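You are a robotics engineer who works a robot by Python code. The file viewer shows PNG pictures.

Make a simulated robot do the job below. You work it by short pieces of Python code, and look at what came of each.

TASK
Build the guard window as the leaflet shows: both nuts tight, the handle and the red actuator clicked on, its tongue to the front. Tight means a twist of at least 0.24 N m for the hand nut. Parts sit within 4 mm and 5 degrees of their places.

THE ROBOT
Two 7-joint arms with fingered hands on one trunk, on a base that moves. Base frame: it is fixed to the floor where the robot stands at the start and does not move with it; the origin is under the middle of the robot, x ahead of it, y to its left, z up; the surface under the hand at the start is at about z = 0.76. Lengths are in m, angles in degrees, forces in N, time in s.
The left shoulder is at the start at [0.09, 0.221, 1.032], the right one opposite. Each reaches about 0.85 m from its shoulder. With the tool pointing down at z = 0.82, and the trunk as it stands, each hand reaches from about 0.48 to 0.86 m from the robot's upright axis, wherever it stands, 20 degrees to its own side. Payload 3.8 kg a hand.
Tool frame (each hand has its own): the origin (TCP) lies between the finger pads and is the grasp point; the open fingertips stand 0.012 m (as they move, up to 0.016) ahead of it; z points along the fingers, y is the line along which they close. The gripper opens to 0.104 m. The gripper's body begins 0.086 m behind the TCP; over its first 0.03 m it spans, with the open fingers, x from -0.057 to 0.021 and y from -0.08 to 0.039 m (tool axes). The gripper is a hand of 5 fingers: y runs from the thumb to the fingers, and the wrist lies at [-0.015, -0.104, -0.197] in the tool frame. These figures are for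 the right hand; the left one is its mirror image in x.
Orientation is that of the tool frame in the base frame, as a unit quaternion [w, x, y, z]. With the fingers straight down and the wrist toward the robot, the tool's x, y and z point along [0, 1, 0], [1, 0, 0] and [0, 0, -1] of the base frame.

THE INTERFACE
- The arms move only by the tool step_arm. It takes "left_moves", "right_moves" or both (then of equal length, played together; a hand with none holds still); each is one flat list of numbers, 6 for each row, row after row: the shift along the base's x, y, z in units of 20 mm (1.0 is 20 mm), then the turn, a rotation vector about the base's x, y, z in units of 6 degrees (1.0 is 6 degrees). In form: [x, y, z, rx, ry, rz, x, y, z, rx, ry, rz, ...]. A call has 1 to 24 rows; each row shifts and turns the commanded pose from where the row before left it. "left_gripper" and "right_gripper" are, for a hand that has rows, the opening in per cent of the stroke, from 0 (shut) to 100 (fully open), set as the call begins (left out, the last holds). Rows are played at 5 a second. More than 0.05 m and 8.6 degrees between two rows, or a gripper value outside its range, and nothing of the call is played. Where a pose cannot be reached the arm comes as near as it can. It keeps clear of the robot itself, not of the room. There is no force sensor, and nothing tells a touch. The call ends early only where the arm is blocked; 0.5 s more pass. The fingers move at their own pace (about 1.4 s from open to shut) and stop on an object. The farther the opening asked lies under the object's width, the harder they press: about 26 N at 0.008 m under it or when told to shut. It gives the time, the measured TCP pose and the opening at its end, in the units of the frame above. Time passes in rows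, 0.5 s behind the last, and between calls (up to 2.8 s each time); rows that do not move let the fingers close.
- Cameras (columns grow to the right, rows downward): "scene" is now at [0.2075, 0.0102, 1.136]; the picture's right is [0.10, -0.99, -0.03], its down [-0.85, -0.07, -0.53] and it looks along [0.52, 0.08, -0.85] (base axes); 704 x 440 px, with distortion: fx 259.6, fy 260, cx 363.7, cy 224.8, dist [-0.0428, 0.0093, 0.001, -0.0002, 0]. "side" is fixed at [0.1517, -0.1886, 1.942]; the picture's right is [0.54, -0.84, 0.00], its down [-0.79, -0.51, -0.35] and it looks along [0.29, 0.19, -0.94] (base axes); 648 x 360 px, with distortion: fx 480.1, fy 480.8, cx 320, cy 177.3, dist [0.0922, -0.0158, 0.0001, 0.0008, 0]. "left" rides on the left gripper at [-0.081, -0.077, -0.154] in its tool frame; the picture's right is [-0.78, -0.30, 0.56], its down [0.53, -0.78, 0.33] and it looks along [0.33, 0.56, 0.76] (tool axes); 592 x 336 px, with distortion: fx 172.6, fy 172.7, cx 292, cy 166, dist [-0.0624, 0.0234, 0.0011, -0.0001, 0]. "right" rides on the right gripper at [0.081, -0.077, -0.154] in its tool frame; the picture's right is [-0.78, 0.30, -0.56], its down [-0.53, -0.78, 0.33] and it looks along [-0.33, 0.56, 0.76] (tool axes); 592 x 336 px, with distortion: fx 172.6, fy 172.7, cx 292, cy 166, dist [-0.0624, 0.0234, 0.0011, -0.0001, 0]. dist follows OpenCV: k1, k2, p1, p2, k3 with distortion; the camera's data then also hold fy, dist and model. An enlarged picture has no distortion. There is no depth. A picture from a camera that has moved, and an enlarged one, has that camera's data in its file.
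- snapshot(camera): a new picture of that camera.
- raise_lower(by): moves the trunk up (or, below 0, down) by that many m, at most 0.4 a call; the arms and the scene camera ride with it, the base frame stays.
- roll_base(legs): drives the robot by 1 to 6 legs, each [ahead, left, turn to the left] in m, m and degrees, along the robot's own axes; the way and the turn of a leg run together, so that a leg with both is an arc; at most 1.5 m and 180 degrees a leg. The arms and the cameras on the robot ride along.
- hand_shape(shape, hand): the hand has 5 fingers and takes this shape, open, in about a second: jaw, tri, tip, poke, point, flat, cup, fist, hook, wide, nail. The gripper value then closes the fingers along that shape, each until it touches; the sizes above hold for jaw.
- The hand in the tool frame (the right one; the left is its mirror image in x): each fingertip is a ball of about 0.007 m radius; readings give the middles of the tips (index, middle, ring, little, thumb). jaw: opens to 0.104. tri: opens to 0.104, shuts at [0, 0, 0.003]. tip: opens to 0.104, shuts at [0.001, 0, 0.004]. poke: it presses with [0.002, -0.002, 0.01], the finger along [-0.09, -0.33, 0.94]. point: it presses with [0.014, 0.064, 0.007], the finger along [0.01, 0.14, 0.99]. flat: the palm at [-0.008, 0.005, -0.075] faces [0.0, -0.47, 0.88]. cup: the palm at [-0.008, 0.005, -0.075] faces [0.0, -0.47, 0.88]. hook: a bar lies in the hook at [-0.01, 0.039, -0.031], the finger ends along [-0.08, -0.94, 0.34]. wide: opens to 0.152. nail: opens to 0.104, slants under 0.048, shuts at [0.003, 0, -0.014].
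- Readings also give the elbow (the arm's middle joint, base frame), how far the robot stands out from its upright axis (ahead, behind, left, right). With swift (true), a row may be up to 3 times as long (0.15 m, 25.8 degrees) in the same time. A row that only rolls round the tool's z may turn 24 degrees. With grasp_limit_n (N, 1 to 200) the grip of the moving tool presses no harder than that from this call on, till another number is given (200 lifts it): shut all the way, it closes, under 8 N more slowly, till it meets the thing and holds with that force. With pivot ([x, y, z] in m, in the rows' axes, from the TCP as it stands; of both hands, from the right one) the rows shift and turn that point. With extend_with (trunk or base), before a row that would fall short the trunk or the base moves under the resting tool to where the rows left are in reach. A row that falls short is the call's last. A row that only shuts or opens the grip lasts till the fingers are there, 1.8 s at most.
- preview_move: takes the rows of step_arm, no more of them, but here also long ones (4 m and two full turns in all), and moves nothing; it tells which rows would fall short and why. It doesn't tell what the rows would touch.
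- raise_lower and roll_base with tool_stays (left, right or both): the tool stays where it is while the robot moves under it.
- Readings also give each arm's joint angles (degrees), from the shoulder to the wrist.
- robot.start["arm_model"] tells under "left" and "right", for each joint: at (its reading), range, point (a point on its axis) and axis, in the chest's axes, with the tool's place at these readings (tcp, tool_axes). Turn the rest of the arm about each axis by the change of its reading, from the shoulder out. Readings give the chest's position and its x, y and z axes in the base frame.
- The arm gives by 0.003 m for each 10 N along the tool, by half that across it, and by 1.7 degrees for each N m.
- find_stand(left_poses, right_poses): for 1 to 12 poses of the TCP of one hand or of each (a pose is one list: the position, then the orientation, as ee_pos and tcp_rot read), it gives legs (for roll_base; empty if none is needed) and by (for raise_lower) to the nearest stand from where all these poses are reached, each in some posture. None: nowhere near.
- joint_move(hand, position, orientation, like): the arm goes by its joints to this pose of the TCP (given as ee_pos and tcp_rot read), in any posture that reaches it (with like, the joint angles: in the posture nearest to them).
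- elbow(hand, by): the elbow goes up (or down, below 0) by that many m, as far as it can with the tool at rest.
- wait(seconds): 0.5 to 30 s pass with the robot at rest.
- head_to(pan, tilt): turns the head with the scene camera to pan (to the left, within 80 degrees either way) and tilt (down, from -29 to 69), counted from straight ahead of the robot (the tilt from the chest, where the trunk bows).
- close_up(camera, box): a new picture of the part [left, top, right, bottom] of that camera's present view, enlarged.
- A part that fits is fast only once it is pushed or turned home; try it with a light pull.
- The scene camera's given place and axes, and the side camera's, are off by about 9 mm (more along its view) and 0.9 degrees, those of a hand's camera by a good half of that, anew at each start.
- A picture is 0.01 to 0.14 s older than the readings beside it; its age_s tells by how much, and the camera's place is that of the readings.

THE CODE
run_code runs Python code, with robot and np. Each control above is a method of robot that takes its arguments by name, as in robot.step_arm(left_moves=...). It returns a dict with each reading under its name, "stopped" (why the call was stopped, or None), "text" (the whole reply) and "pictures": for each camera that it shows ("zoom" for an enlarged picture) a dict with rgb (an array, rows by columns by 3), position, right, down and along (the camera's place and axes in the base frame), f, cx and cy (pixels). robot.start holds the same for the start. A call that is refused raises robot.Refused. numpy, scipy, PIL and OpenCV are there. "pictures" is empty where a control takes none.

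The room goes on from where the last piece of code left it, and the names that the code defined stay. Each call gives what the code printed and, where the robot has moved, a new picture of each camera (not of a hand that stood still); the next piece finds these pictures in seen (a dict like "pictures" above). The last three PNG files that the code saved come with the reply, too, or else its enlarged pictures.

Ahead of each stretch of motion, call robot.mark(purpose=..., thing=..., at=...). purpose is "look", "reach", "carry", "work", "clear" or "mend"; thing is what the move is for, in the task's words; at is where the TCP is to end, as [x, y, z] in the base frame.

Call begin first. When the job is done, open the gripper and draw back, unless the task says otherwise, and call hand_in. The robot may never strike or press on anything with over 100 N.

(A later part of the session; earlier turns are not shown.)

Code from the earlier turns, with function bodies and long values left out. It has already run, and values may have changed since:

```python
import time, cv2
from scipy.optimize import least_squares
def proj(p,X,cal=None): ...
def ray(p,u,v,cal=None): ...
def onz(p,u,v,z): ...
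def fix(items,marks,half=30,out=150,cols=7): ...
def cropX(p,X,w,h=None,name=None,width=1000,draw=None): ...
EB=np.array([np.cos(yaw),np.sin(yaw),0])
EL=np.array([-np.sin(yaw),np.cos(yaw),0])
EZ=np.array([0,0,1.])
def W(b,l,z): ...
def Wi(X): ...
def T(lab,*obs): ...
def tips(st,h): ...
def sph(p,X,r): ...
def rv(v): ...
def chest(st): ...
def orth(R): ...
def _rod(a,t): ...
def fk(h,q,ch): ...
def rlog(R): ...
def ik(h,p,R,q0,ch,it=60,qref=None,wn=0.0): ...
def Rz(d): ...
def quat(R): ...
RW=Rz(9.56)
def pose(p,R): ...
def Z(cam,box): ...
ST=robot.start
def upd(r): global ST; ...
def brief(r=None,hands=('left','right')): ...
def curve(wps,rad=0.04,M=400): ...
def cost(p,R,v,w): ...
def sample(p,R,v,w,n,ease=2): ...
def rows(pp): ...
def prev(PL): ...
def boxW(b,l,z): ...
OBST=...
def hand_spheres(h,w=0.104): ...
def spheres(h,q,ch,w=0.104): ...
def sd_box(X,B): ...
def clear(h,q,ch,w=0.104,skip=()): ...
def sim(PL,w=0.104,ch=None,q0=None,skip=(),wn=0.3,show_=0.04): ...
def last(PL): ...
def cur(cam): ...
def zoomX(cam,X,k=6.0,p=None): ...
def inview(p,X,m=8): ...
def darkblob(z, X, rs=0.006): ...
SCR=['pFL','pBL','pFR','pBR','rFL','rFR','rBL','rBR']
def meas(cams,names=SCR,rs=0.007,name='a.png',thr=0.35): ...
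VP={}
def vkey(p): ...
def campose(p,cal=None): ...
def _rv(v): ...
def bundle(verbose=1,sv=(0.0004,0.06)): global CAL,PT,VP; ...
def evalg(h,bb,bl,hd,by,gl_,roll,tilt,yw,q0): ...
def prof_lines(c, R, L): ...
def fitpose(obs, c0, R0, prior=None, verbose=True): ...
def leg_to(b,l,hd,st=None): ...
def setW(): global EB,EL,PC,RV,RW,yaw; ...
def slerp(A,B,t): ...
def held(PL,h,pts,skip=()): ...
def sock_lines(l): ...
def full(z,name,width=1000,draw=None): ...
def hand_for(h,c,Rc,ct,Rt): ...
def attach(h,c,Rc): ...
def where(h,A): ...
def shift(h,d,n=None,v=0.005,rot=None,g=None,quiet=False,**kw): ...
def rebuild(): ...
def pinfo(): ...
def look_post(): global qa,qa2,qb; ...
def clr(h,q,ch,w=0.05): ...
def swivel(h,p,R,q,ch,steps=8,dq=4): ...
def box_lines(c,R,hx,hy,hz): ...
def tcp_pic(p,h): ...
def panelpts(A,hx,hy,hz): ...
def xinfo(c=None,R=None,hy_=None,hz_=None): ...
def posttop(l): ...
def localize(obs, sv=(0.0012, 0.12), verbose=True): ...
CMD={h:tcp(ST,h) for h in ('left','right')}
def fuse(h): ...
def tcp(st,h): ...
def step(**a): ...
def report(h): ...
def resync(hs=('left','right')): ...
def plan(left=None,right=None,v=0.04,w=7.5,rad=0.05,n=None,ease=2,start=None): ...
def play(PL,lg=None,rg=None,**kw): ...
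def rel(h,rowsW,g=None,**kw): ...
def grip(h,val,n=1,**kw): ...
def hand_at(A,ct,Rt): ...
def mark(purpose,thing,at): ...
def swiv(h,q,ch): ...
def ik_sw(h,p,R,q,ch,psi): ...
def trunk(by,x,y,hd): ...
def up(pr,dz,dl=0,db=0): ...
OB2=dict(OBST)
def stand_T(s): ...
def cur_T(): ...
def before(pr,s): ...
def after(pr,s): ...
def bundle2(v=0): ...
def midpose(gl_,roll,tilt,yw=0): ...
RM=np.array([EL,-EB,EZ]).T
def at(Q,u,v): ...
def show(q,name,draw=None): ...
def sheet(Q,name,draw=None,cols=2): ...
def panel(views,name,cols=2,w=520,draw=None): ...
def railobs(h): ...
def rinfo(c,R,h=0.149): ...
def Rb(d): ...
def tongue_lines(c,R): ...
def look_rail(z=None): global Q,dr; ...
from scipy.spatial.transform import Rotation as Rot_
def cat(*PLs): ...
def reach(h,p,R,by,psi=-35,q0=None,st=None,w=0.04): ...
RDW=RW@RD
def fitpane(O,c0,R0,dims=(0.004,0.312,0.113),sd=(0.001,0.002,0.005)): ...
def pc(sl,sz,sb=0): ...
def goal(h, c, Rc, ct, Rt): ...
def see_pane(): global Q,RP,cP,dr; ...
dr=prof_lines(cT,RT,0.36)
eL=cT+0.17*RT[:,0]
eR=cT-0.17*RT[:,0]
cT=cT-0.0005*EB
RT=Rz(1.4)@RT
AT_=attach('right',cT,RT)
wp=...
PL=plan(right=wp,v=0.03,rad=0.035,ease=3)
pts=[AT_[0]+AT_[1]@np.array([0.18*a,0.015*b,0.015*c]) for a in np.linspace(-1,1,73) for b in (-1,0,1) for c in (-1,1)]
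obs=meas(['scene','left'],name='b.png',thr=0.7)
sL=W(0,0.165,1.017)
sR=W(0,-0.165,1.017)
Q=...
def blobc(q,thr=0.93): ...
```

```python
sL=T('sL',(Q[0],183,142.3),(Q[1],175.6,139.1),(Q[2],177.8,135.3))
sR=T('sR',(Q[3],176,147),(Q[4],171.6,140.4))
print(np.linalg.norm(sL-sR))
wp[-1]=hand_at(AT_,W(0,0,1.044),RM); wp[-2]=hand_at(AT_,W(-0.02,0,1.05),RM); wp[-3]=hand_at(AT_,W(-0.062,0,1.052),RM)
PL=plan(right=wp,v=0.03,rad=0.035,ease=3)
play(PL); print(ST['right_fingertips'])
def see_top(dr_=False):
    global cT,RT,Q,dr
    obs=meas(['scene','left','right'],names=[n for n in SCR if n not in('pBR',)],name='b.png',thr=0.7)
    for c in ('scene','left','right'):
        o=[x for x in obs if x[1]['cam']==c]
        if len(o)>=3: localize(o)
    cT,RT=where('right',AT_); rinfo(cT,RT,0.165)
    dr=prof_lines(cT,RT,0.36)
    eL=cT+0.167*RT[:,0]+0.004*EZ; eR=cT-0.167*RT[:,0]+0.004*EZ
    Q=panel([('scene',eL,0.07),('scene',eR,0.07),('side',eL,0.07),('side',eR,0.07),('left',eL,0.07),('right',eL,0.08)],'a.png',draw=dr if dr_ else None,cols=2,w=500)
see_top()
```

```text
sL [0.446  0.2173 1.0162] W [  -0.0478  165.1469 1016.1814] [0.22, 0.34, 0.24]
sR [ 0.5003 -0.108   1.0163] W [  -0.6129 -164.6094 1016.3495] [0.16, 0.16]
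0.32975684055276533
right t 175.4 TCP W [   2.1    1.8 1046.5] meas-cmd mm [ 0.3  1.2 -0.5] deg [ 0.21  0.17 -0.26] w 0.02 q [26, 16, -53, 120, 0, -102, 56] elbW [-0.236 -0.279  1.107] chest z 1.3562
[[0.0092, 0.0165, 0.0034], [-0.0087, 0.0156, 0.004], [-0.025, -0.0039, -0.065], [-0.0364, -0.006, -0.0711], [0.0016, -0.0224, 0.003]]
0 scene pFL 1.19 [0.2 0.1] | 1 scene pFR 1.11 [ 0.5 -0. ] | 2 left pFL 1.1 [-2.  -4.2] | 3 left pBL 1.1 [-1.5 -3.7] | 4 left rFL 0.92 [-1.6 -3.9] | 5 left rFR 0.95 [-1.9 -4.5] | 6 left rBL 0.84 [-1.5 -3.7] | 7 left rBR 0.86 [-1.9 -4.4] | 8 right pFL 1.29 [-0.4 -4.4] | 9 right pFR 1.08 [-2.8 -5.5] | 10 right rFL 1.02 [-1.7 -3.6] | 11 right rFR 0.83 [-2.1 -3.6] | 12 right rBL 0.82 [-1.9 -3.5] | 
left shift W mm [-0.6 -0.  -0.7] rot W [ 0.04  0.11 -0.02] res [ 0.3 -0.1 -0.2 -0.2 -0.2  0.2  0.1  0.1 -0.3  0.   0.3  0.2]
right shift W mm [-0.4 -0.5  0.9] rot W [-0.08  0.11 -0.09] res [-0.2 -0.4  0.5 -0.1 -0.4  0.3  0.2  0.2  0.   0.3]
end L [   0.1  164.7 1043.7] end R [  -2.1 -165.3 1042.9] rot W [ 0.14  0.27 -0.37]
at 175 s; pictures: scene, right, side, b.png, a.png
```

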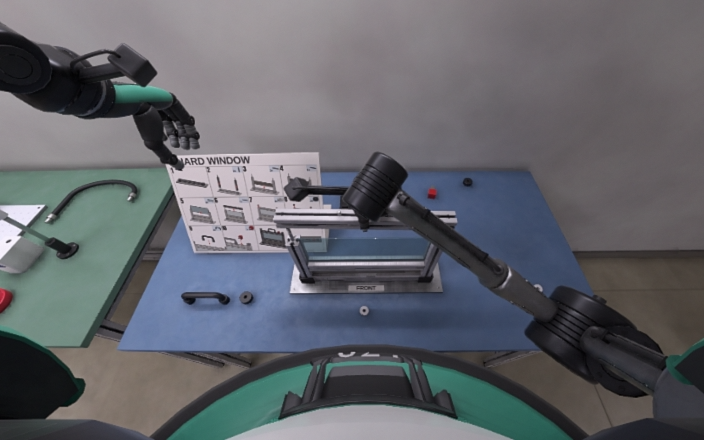

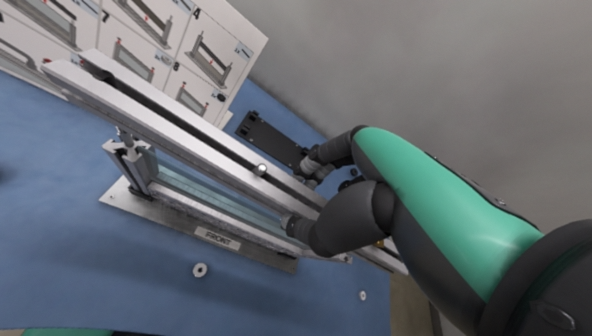

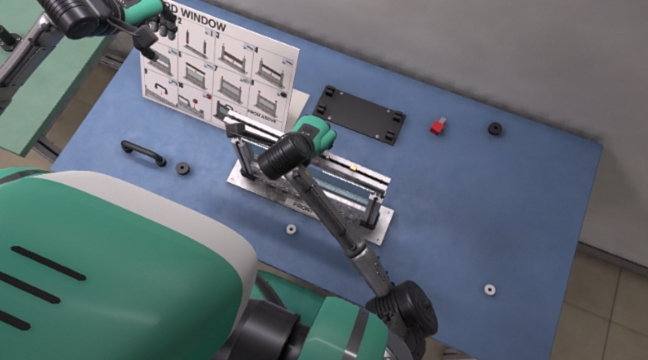

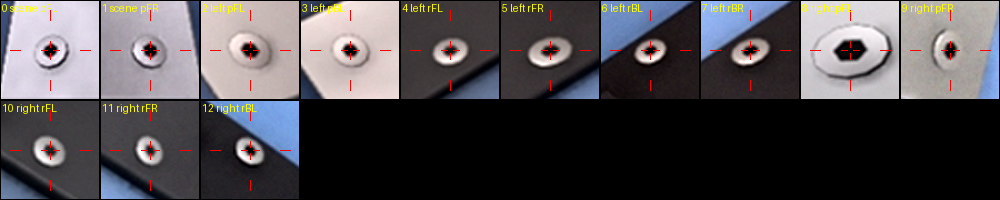

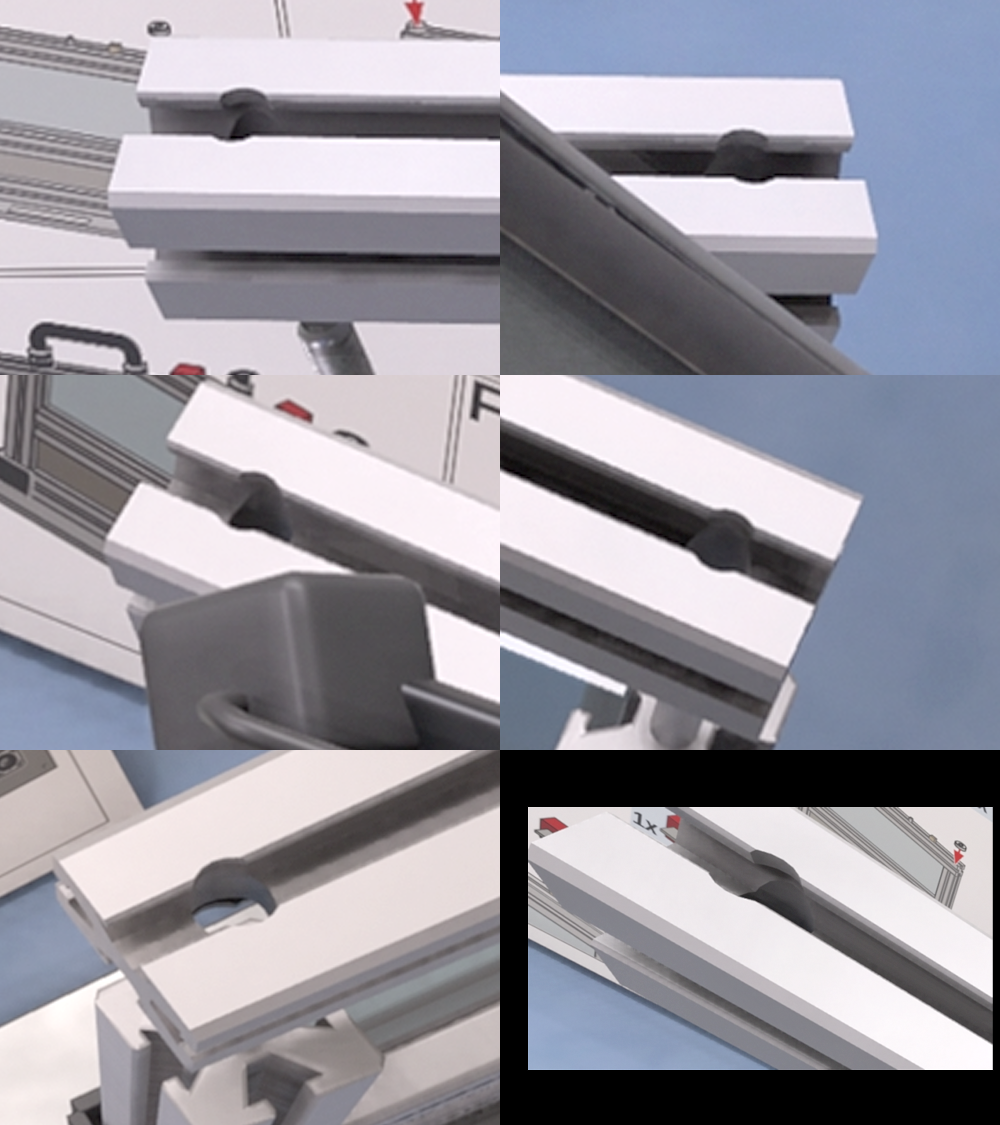

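```python
def fitrail(O,c0,R0,free=True):
    def f(x):
        R=_rv(x[3:6])@R0; r=[]
        hw=TR[0]+x[6]; hs=TR[1]+x[7]; hl=TR[2]+x[8]
        for (e,k),p,u,v in O:
            m={'B':(e*hl,-hw,0.015),'b':(e*hl,-hs,0.015),'f':(e*hl,hs,0.015),'F':(e*hl,hw,0.015),'Fl':(e*hl,0.015,-hw),'Fu':(e*hl,0.015,hw),'h':(e*0.165,0,0.015)}[k]
            X=c0+x[:3]+R@np.array(m); t,dd=ray(p,u,v); r+=list(np.cross(X-t,dd)/0.0005)
        return np.r_[r,x[6:9]/(0.001 if free else 1e-5),x[:3]/0.02,x[3:6]/0.2]
    s=least_squares(f,np.zeros(9),x_scale=1e-3); x=s.x
    c=c0+x[:3]; R=_rv(x[3:6])@R0; d=np.array(TR)+x[6:9]
    rinfo(c,R,0.165); print('dims',(d*1000).round(1),'res',(np.linalg.norm(s.fun[:3*len(O)].reshape(-1,3),axis=1)*0.5).round(1))
    return c,R,d
TR=(0.0135,0.004,0.18)
O=[((1,'B'),150,38),((1,'b'),138,93),((1,'f'),119,137),((1,'F'),108,192),((1,'Fl'),163,319),((-1,'B'),840,80),((-1,'b'),854,134),((-1,'f'),865,182),((-1,'F'),877,238),
((1,'B'),198,381),((1,'b'),167,440),((1,'f'),140,484),((1,'F'),106,541),((-1,'B'),861,502),((-1,'b'),834,559),((-1,'f'),813,605),((-1,'F'),784,666),
((1,'B'),57,864),((1,'b'),106,921),((1,'f'),143,967),((1,'F'),194,1028),((1,'F'),532,841)]
O=[(m,*at(Q,u,v)) for m,u,v in O]
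cT,RT,TR=fitrail(O,cT,RT)
AT_=attach('right',cT,RT); print('in hand',np.degrees(rlog(AT_[1]@(RDW.T@RM).T)).round(2),AT_[0].round(4))
for q,u,v in [at(Q,240,113),at(Q,748,156),at(Q,250,500),at(Q,725,540),at(Q,237,891)]:
    X=onz(q,u,v,1.058); print(q['cam'],(RT.T@(X-cT)*1000).round(1))
```

```text
end L [   4.   166.5 1044.5] end R [  -5.4 -163.4 1044.1] rot W [ 0.05 -0.52 -1.62]
dims [ 13.4   3.8 179.7] res [0.2 0.6 0.4 0.3 0.1 0.2 0.2 0.6 0.4 0.8 0.4 0.4 0.5 0.1 0.3 0.5 0.5 0.4 0.2 0.4 0.7 0.6]
in hand [-0.76 -0.07 -0.23] [ 0.0013 -0.0015  0.002 ]
scene [164.8  -1.5  13.5]
scene [-165.3   -0.6   13.8]
side [165.6  -0.8  13.5]
side [-164.8   -0.8   13.8]
left [164.3  -0.6  13.5]
at 175 s; pictures: none, as the robot has not moved
```

```python
cS=(sL+sR)/2; d=sL-sR; RS=Rz(np.degrees(np.arctan2(-(d@EB),d@EL)))@RM
PL=plan(right=[goal('right',cT,RT,np.r_[cS[:2],1.0345],RS)],v=0.004,w=0.8,ease=1)
P=PL['right']; PL={'right':(np.vstack([P[0],[P[0][-1]]*4]),Rot_.from_matrix(np.concatenate([P[1].as_matrix(),[P[1].as_matrix()[-1]]*4])))}
play(PL); print(ST['right_fingertips'])
see_top(True)
```

```text
right t 177.1 TCP W [   2.8   -0.1 1036.9] meas-cmd mm [ 0.6  0.5 -0.2] deg [ 0.19  0.28 -0.28] w 0.02 q [26, 17, -53, 119, 2, -99, 55] elbW [-0.238 -0.284  1.109] chest z 1.3562
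[[0.0092, 0.0165, 0.0034], [-0.0087, 0.0156, 0.004], [-0.025, -0.0039, -0.065], [-0.0364, -0.006, -0.0711], [0.0016, -0.0224, 0.003]]
0 scene pFL 1.19 [0.3 0. ] | 1 scene pFR 1.13 [ 0.5 -0.1] | 2 left pFL 1.09 [-2.1 -4.4] | 3 left pBL 1.08 [-1.6 -3.8] | 4 left rFL 0.88 [-1.7 -4. ] | 5 left rFR 0.98 [-2.1 -4.6] | 6 left rBL 0.81 [-1.6 -3.7] | 7 left rBR 0.83 [-2.  -4.4] | 8 right pFL 1.3 [-4.3 -0.6] | 9 right pFR 1.06 [-3.1 -1.2] | 10 right rFL 1.04 [-2.2 -0.8] | 11 right rFR 0.84 [-2.5 -0.9] | 12 right rBL 0.82 [-2.1 -0.9] | 13 right rBR 0.78 [-2.4 -0.8] | 
left shift W mm [-0.7 -0.  -0.7] rot W [ 0.04  0.12 -0.02] res [ 0.3 -0.  -0.2 -0.3 -0.2  0.2  0.2  0.1 -0.2  0.   0.2  0.2]
right shift W mm [ 0.3 -0.4  0.5] rot W [-0.09  0.02 -0.04] res [ 0.1 -0.3  0.4  0.1 -0.5  0.   0.1  0.2 -0.3 -0.   0.3  0.1]
end L [   1.4  165.4 1035. ] end R [   1.2 -164.6 1034.9] rot W [ 0.01 -0.01 -0.03]
at 177 s; pictures: scene, right, side, b.png, a.png
```

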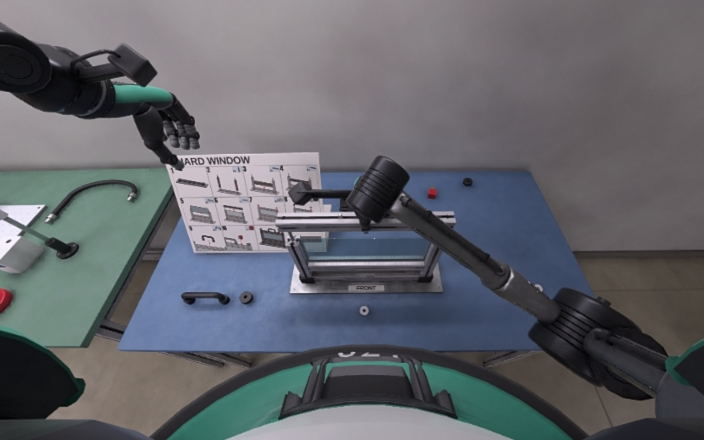

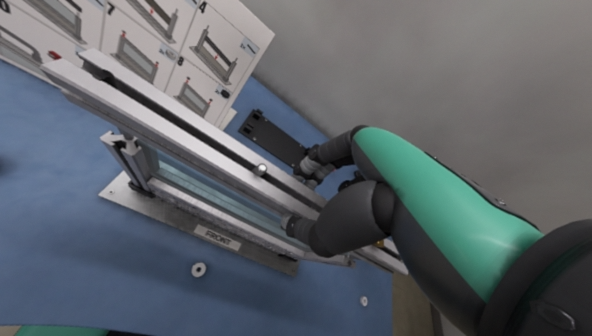

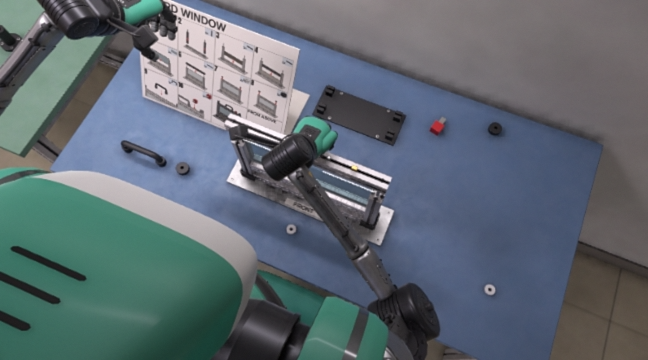

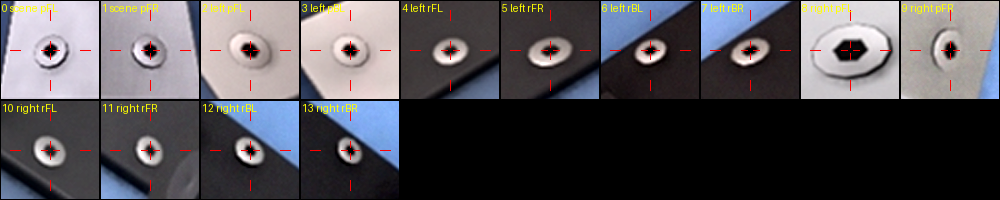

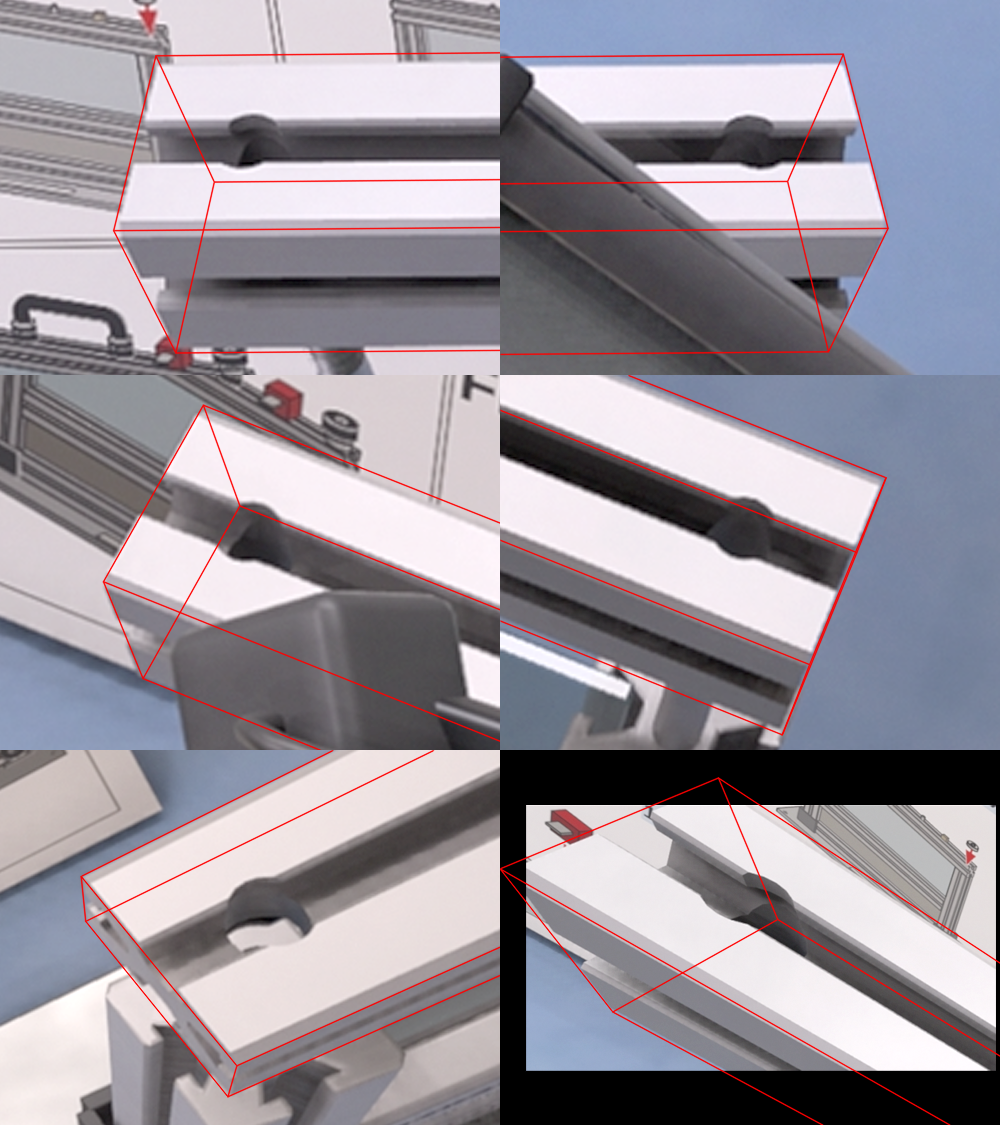

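```python
O=[((1,'B'),156,64),((1,'b'),144,119),((1,'f'),129,163),((1,'F'),118,221),((-1,'B'),845,64),((-1,'b'),857,119),((-1,'f'),870,164),((-1,'F'),884,219),
((1,'B'),197,413),((1,'b'),166,474),((1,'f'),139,515),((1,'F'),106,574),((-1,'B'),880,486),((-1,'b'),855,546),((-1,'f'),836,590),((-1,'F'),810,654),
((1,'B'),87,885),((1,'b'),140,945),((1,'f'),177,991),((1,'F'),230,1058)]
O=[(m,*at(Q,u,v)) for m,u,v in O]
cT,RT,_=fitrail(O,cT,RT,free=False)
AT_=attach('right',cT,RT)
g0=goal('right',cT,RT,np.r_[cS[:2],1.033],RS)
PL=plan(right=[g0],n=2,ease=0)
PL=cat(PL,plan(right=[up(g0,-0.022)],v=0.004,ease=1,start={'right':g0}))
print(np.array([Wi(p) for p in PL['right'][0]]).round(4))
play(PL); print(ST['right_fingertips'])
see_top(True)
```

```text
end L [   1.3  165.5 1035.2] end R [   1.1 -164.5 1035.1] rot W [ 0.02 -0.43 -0.03]
dims [ 13.4   3.8 179.7] res [0.3 0.4 0.2 0.2 0.3 0.2 0.3 0.2 0.3 0.4 0.3 0.4 0.2 0.1 0.6 0.1 0.5 0.2 0.2 0.4]
[[ 0.0022 -0.0006  1.0371]
 [ 0.0014 -0.0007  1.036 ]
 [ 0.0007 -0.0008  1.035 ]
 [ 0.0007 -0.0008  1.0331]
 [ 0.0007 -0.0008  1.0295]
 [ 0.0007 -0.0008  1.0258]
 [ 0.0007 -0.0008  1.0221]
 [ 0.0007 -0.0008  1.0185]
 [ 0.0007 -0.0008  1.0148]
 [ 0.0007 -0.0008  1.013 ]]
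right t 179.3 TCP W [   1.2    0.3 1012.3] meas-cmd mm [ 0.5  1.1 -0.7] deg [-0.17  0.06 -0.26] w 0.02 q [25, 18, -55, 117, 1, -96, 57] elbW [-0.245 -0.288  1.105] chest z 1.3559
[[0.0092, 0.0165, 0.0034], [-0.0087, 0.0156, 0.004], [-0.025, -0.0039, -0.065], [-0.0364, -0.006, -0.0711], [0.0016, -0.0224, 0.003]]
0 scene pFL 1.18 [0.1 0.1] | 1 scene pFR 1.17 [ 0.4 -0. ] | 2 scene rFR 0.74 [ 9.4 -5.5] | 3 left pFL 1.1 [-2.3 -4.4] | 4 left pBL 1.11 [-1.7 -3.8] | 5 left rFL 0.9 [-1.8 -3.9] | 6 left rFR 0.99 [-2.3 -4.5] | 7 left rBL 0.82 [-1.7 -3.7] | 8 left rBR 0.85 [-2.2 -4.4] | 9 right pFL 1.31 [ 2.  -0.9] | 10 right pFR 1.06 [ 0.1 -1.8] | 11 right rFL 1.06 [ 1.1 -1.3] | 12 right rBL 0.84 [ 1.  -1.4] | 13 right rBR 0.73 [ 0.7 -1.5] | 
scene shift W mm [ 3.6 -1.6 -1.4] rot W [0.11 0.26 0.25] res [ 1.4 -4.5  5.8  0.7 -8.2  4. ]
left shift W mm [-0.7 -0.  -0.7] rot W [ 0.04  0.12 -0.02] res [ 0.4 -0.1 -0.2 -0.2 -0.2  0.1  0.2  0.2 -0.3  0.1  0.2  0.2]
right shift W mm [0.2 0.3 0.1] rot W [-0.03  0.11 -0.03] res [ 0.  -0.4  0.5  0.1 -0.4  0.  -0.4  0.1  0.2  0.4]
end L [  -1.1  166.1 1009.5] end R [  -1.4 -163.9 1011.3] rot W [-0.3  -0.17 -0.05]
at 179 s; pictures: scene, right, side, b.png, a.png
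```

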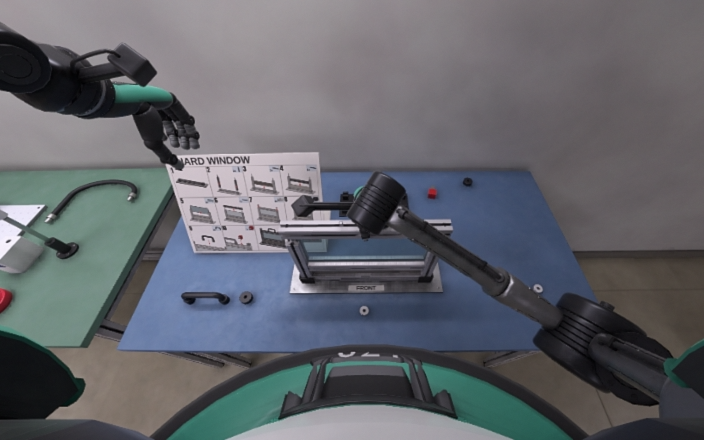

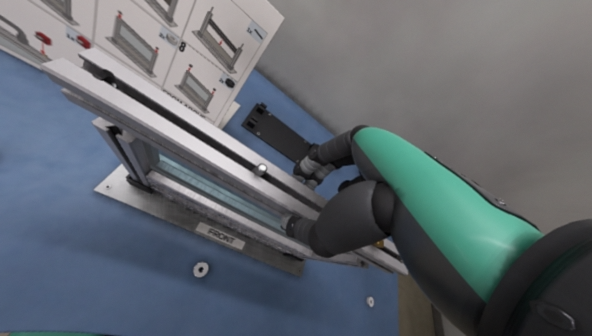

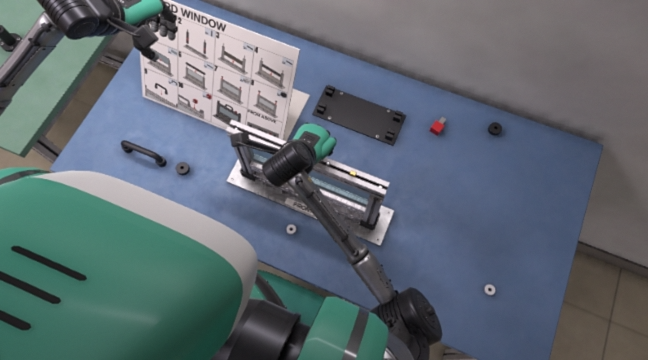

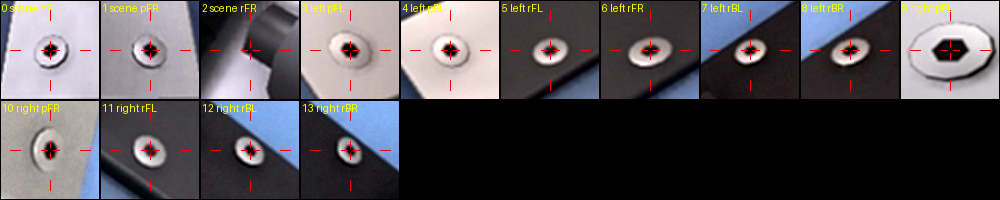

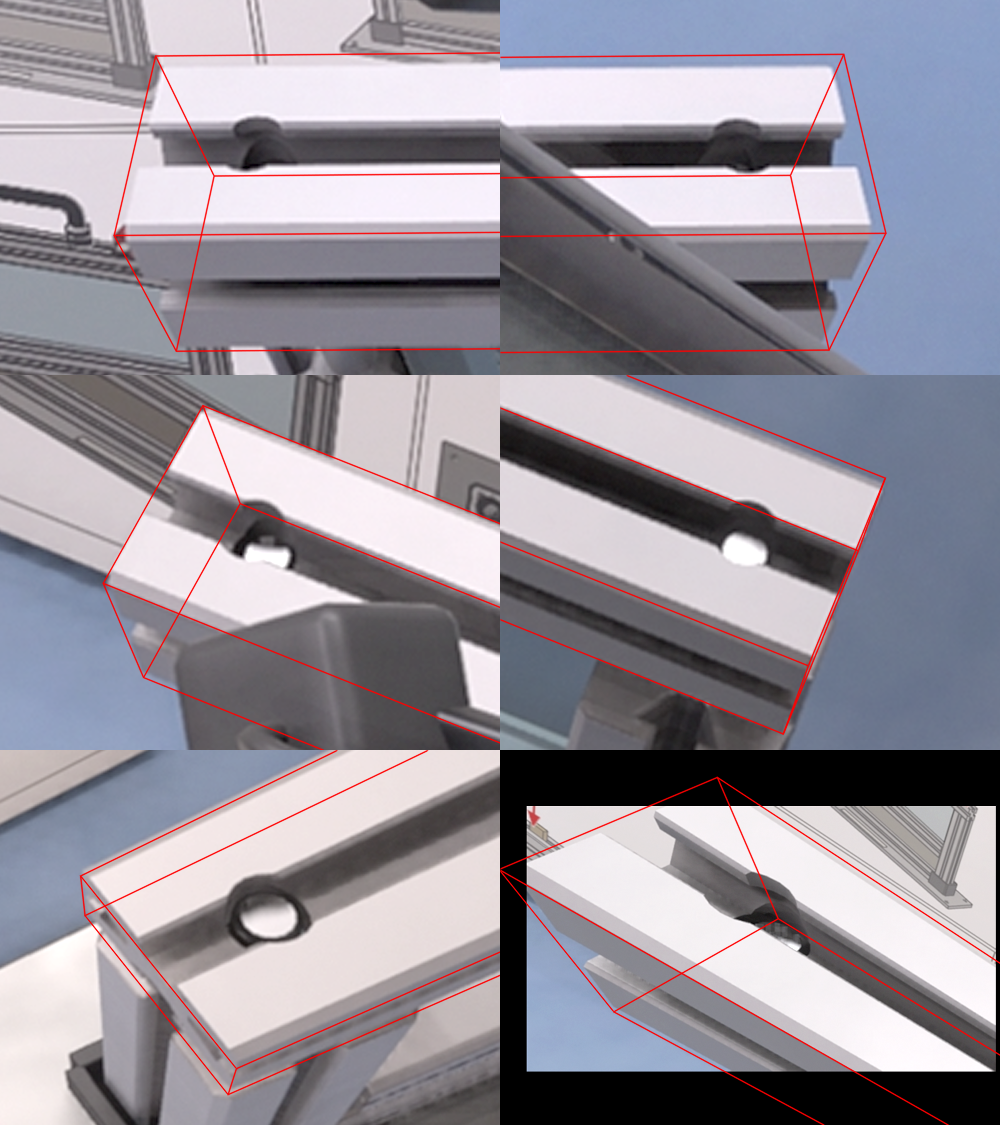

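```python
def loc_all(cams=('scene','left','right'),names=None,thr=0.7):
    obs=meas(list(cams),names=names or SCR,name='c.png',thr=thr)
    for c in cams:
        o=[x for x in obs if x[1]['cam']==c]
        if not o: continue
        campose(o[0][1]); VP.pop(o[0][1]['_k'],None)
        res=np.array([np.array(x[2:4])-proj(x[1],PT[x[0]]) for x in o]); med=np.median(res,0)
        o=[x for x,r_ in zip(o,res) if np.linalg.norm(r_-med)<(2 if c=='scene' else 6)]
        if len(o)>=2: localize(o)
    import os
    os.remove('c.png')
s0=CMD['right']
g1=(s0[0]+RW@[0.0018,-0.0005,-0.017],rv(np.radians(0.25)*EB)@s0[1]); g2=up(g1,-0.011)
PL=cat(plan(right=[g1],v=0.006,ease=1),plan(right=[g2],v=0.003,ease=1,start={'right':g1}))
print(np.array([Wi(p) for p in PL['right'][0]]).round(4))
play(PL); print(ST['right_fingertips'])
def see_top(dr_=True):
    global cT,RT,Q,dr
    loc_all()
    cT,RT=where('right',AT_); rinfo(cT,RT,0.165)
    dr=prof_lines(cT,RT,0.36)
    eL=cT+0.167*RT[:,0]+0.0*EZ; eR=cT-0.167*RT[:,0]+0.0*EZ
    Q=panel([('scene',eL,0.07),('scene',eR,0.07),('side',eL,0.07),('side',eR,0.07),('left',eL,0.07),('right',eL-0.015*EZ,0.08)],'a.png',draw=dr if dr_ else None,cols=2,w=500)
see_top()
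```

```text
[[ 0.0007 -0.0008  1.013 ]
 [ 0.001  -0.0009  1.0101]
 [ 0.0016 -0.001   1.0045]
 [ 0.0022 -0.0012  0.9988]
 [ 0.0025 -0.0013  0.996 ]
 [ 0.0025 -0.0013  0.9946]
 [ 0.0025 -0.0013  0.9918]
 [ 0.0025 -0.0013  0.9891]
 [ 0.0025 -0.0013  0.9863]
 [ 0.0025 -0.0013  0.985 ]]
right t 181.5 TCP W [  2.5  -0.3 985.1] meas-cmd mm [-0.   1.   0.1] deg [-0.22  0.01 -0.2 ] w 0.0198 q [23, 19, -56, 114, -1, -91, 58] elbW [-0.254 -0.293  1.102] chest z 1.356
[[0.0092, 0.0165, 0.0034], [-0.0086, 0.0158, 0.0031], [-0.025, -0.0039, -0.065], [-0.0364, -0.006, -0.0711], [0.0014, -0.0229, 0.0032]]
0 scene pFL 1.23 [0.2 0.1] | 1 scene pFR 1.19 [ 0.5 -0.1] | 2 scene rBL 0.86 [0.4 0.2] | 3 left pFL 1.09 [-2.1 -4.4] | 4 left pBL 1.1 [-1.6 -3.8] | 5 left rFL 0.86 [-1.7 -4. ] | 6 left rFR 0.99 [-2.1 -4.6] | 7 left rBL 0.78 [-1.7 -3.7] | 8 left rBR 0.83 [-2.  -4.5] | 9 right pFL 1.3 [-9.3 -0.6] | 10 right pFR 1.08 [-4.7 -1.2] | 11 right rFL 1.04 [-4.1 -1.7] | 12 right rFR 0.87 [-4.1 -1.4] | 13 right rBL 0.86 [-3.9 -1.7] | 14 right rBR 0.71 [-3.9 -1.6] | 
scene shift W mm [-0.1  0.  -0.2] rot W [ 0.01 -0.02 -0.  ] res [ 0.2  0.  -0.1  0.2 -0.1 -0.2]
left shift W mm [-0.7 -0.  -0.7] rot W [ 0.05  0.12 -0.02] res [ 0.3 -0.  -0.2 -0.3 -0.3  0.2  0.2  0.1 -0.2  0.   0.2  0.2]
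right shift W mm [ 0.6 -0.9  0.4] rot W [-0.1   0.02 -0.07] res [-0.1 -0.3  0.3 -0.3 -0.4  0.3  0.3  0.1 -0.2  0.1  0.4  0.3]
end L [  1.  164.9 983.2] end R [   0.7 -165.1  984.4] rot W [-0.2  -0.28 -0.04]
at 181 s; pictures: scene, right, side, a.png
```

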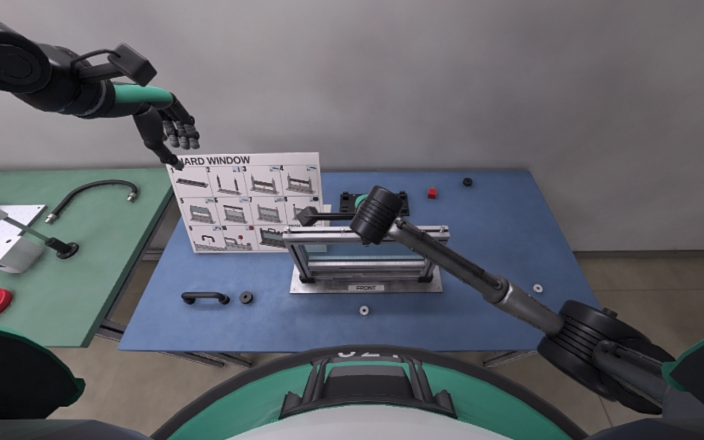

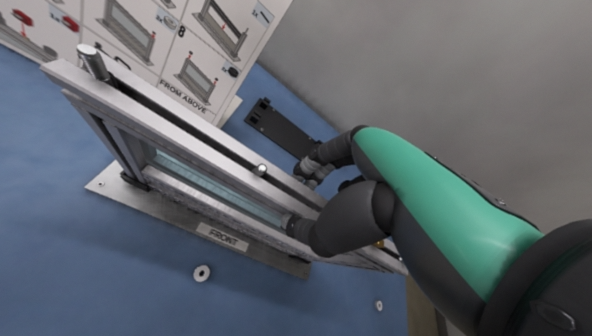

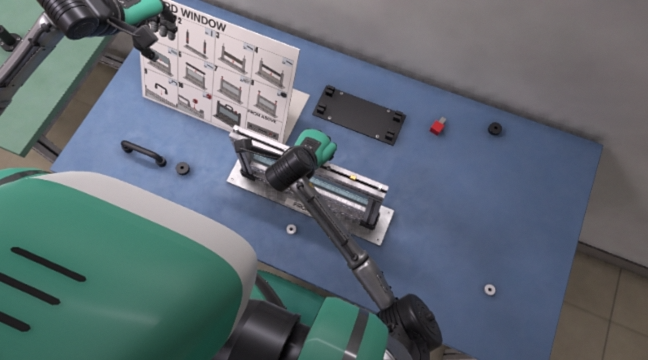

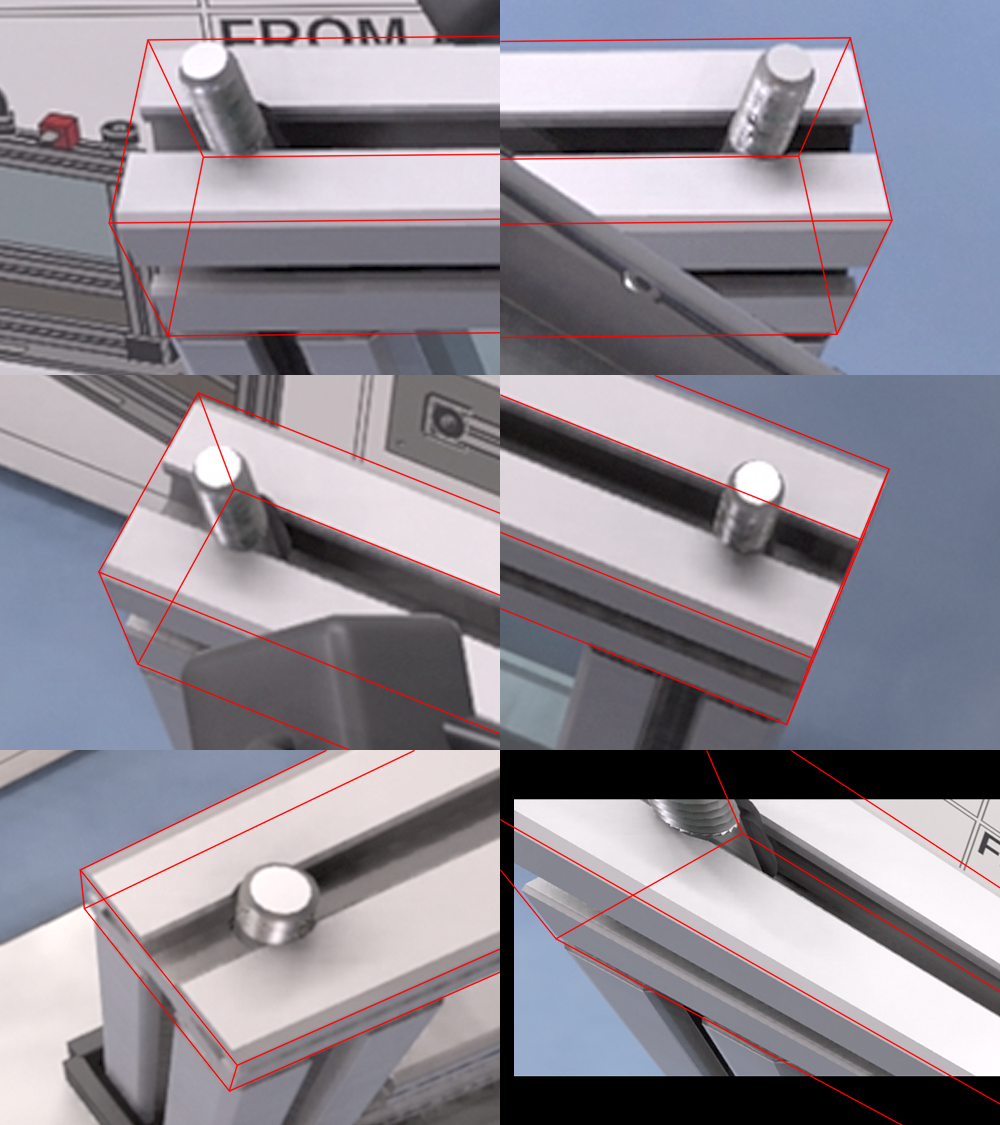

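```python
mark('clear','top rail',W(0,-0.05,1.06))
grip('right',55)
cT=W(0.0005,0,0.9836); RT=RM
OBST['toprail']=boxW((-0.015,0.015),(-0.18,0.18),(0.9686,0.9986)); OB2['toprail']=OBST['toprail']
loc_all()
Q=panel([('scene',PT['w1'],0.04),('side',PT['w1'],0.04),('left',PT['w1'],0.04),('right',PT['w1'],0.04),('scene',PT['w2'],0.04),('side',PT['w2'],0.04),('right',PT['w2'],0.04),('scene',PT['nL'],0.05),('side',PT['nL'],0.05),('left',PT['nL'],0.05),('side',PT['nR'],0.05),('scene',PT['nR'],0.05)],'a.png',cols=4,w=300)
print(robot.hand_shape.__doc__)
for k in ('w1','w2','nL','nR'): print(k,Wi(PT[k]))
```

```text
right t 183.2 TCP W [  2.9  -0.2 983.8] meas-cmd mm [ 0.4  1.1 -1.2] deg [-0.29  0.11 -0.21] w 0.0568 q [23, 19, -56, 114, -1, -91, 58] elbW [-0.254 -0.293  1.102] chest z 1.3559
[[0.0094, 0.035, 0.0041], [-0.0084, 0.0357, 0.0039], [-0.025, -0.0069, -0.056], [-0.0361, -0.0084, -0.0629], [-0.0002, -0.0369, 0.0028]]
0 scene pFL 1.22 [ 0.1 -0.1] | 1 scene pFR 1.16 [ 0.4 -0.2] | 2 scene rBL 0.85 [0.2 0.2] | 3 left pFL 1.07 [-2.3 -4.4] | 4 left pBL 1.08 [-1.8 -3.8] | 5 left rFL 0.89 [-1.8 -3.9] | 6 left rFR 0.98 [-2.3 -4.5] | 7 left rBL 0.8 [-1.8 -3.7] | 8 left rBR 0.82 [-2.2 -4.4] | 9 right pFL 1.3 [-1.7  2.6] | 10 right pFR 1.07 [-1.8 -0.7] | 11 right rFL 1.08 [-1.6  0.4] | 12 right rBL 0.87 [-1.8  0.4] | 13 right rBR 0.73 [-2.3  0. ] | 
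scene shift W mm [-0.2  0.  -0.1] rot W [ 0.01 -0.01 -0.  ] res [ 0.2  0.1 -0.1  0.2 -0.1 -0.3]
left shift W mm [-0.7 -0.  -0.7] rot W [ 0.04  0.12 -0.02] res [ 0.3 -0.  -0.3 -0.2 -0.2  0.2  0.1  0.1 -0.2  0.   0.2  0.2]
right shift W mm [0.5 0.2 0.7] rot W [-0.05  0.01 -0.09] res [ 0.  -0.3  0.3  0.  -0.5  0.3 -0.2  0.   0.6  0.2]
None
w1 [-0.099   0.0059  0.7676]
w2 [-0.0428 -0.4878  0.7677]
nL [-0.0647  0.3322  0.7789]
nR [ 0.369  -0.3797  0.7789]
at 183 s; pictures: scene, right, side, a.png
```

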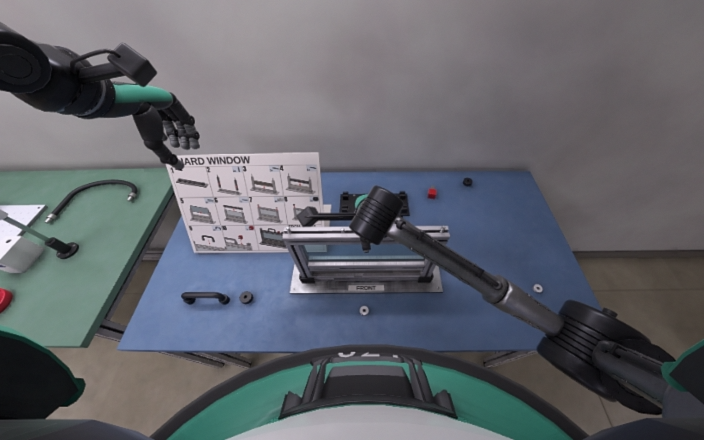

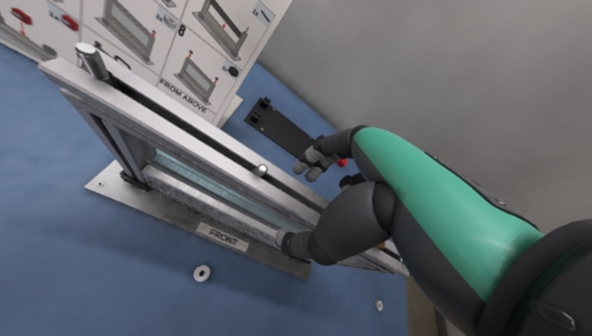

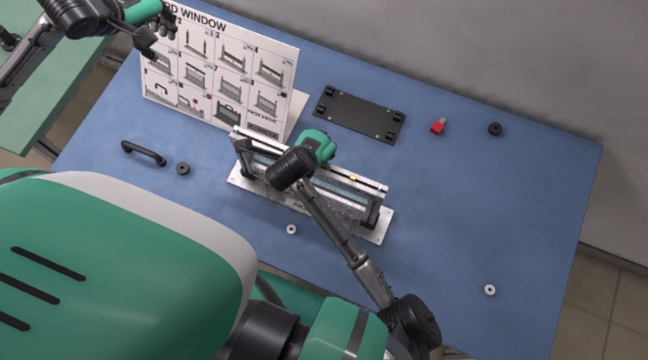

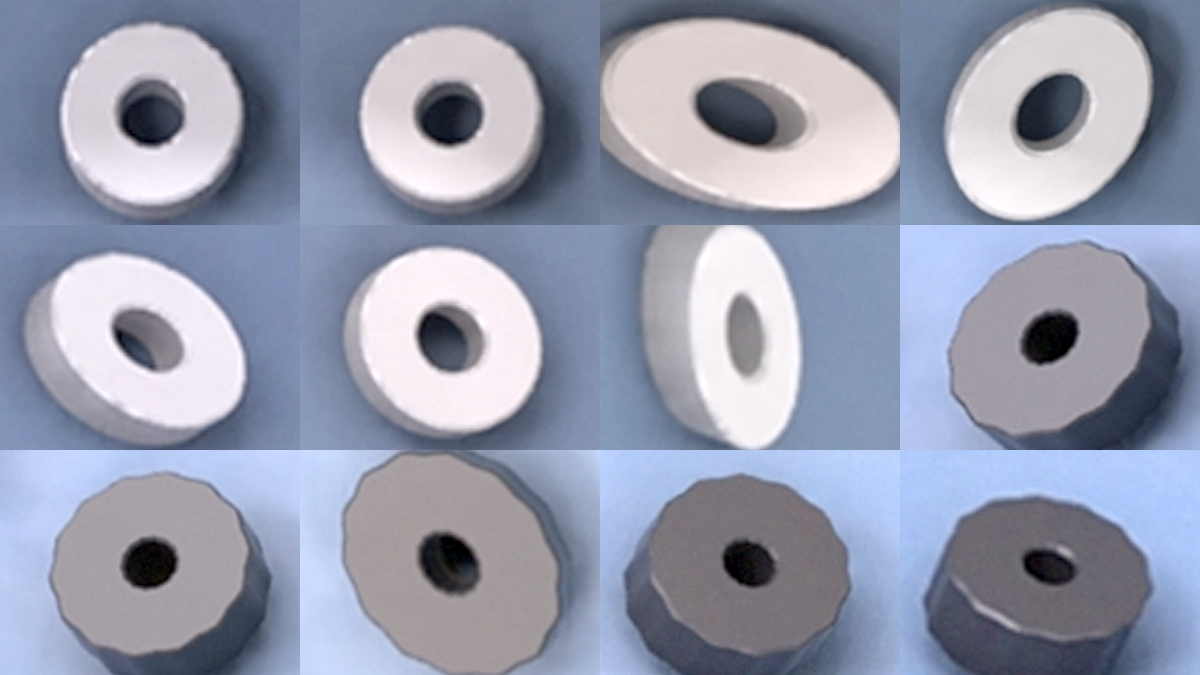

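```python
s0=CMD['right']
CMD['right']=(s0[0]+RW@[0.0004,0.0008,-0.0007],rv(RW@np.radians([-0.2,0.05,-0.22]))@s0[1]); s0=CMD['right']
PL=plan(right=[up(s0,0.045),(W(0.005,-0.06,1.06),RDW)],v=0.03,rad=0.025)
sim(PL,w=0.057,wn=0); print(np.array([Wi(p) for p in PL['right'][0]]).round(3))
play(PL)
mark('reach','washers',PT['w2'])
r=upd(robot.hand_shape(shape='nail',hand='right')); print(r['stopped'])
r=upd(robot.hand_shape(shape='nail',hand='left')); print(r['stopped'])
for h in ('left','right'): report(h); print(ST[h+'_fingertips'])
```

```text
right n 6 ikerr 0.0 qend [ 24.  27. -46. 127.   8. -99.  52.] margin [ 89.  41.  91.  17. 156.  16. 114.] {'pane': (np.float64(0.023), 'hand', 0), 'toprail': (np.float64(0.01), 'hand', 1)}
[[ 0.003 -0.     0.984]
 [ 0.003 -0.     0.993]
 [ 0.003 -0.001  1.011]
 [ 0.003 -0.012  1.035]
 [ 0.004 -0.036  1.048]
 [ 0.005 -0.052  1.056]
 [ 0.005 -0.06   1.06 ]]
right t 184.9 TCP W [   4.9  -61.2 1060.7] meas-cmd mm [-0.1 -1.2  0.7] deg [ 0.08  0.2  -0.2 ] w 0.057 q [24, 26, -46, 127, 8, -99, 52] elbW [-0.248 -0.332  1.117] chest z 1.3566
None
None
left t 186.7 TCP W [  32.   301.8 1193.2] meas-cmd mm [0.8 1.1 1.8] deg [ 0.11 -0.14  0.06] w 0.0909 q [16, 58, 1, 129, 53, -93, 32] elbW [-0.305  0.469  1.219] chest z 1.3566
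[[-0.0011, 0.0582, 0.0018], [0.0092, -0.0039, -0.0449], [0.0248, -0.0078, -0.0537], [0.0356, -0.0094, -0.0571], [0.0002, -0.0584, 0.002]]
right t 186.7 TCP W [   4.8  -61.7 1060.6] meas-cmd mm [-0.2 -1.7  0.6] deg [ 0.03  0.25 -0.2 ] w 0.1017 q [24, 27, -46, 127, 8, -99, 52] elbW [-0.248 -0.333  1.114] chest z 1.3566
[[0.0013, 0.0571, 0.0031], [-0.0087, -0.004, -0.0467], [-0.025, -0.0069, -0.056], [-0.0361, -0.0077, -0.0623], [-0.0008, -0.0603, 0.0014]]
at 187 s; pictures: scene, right, left, side
```

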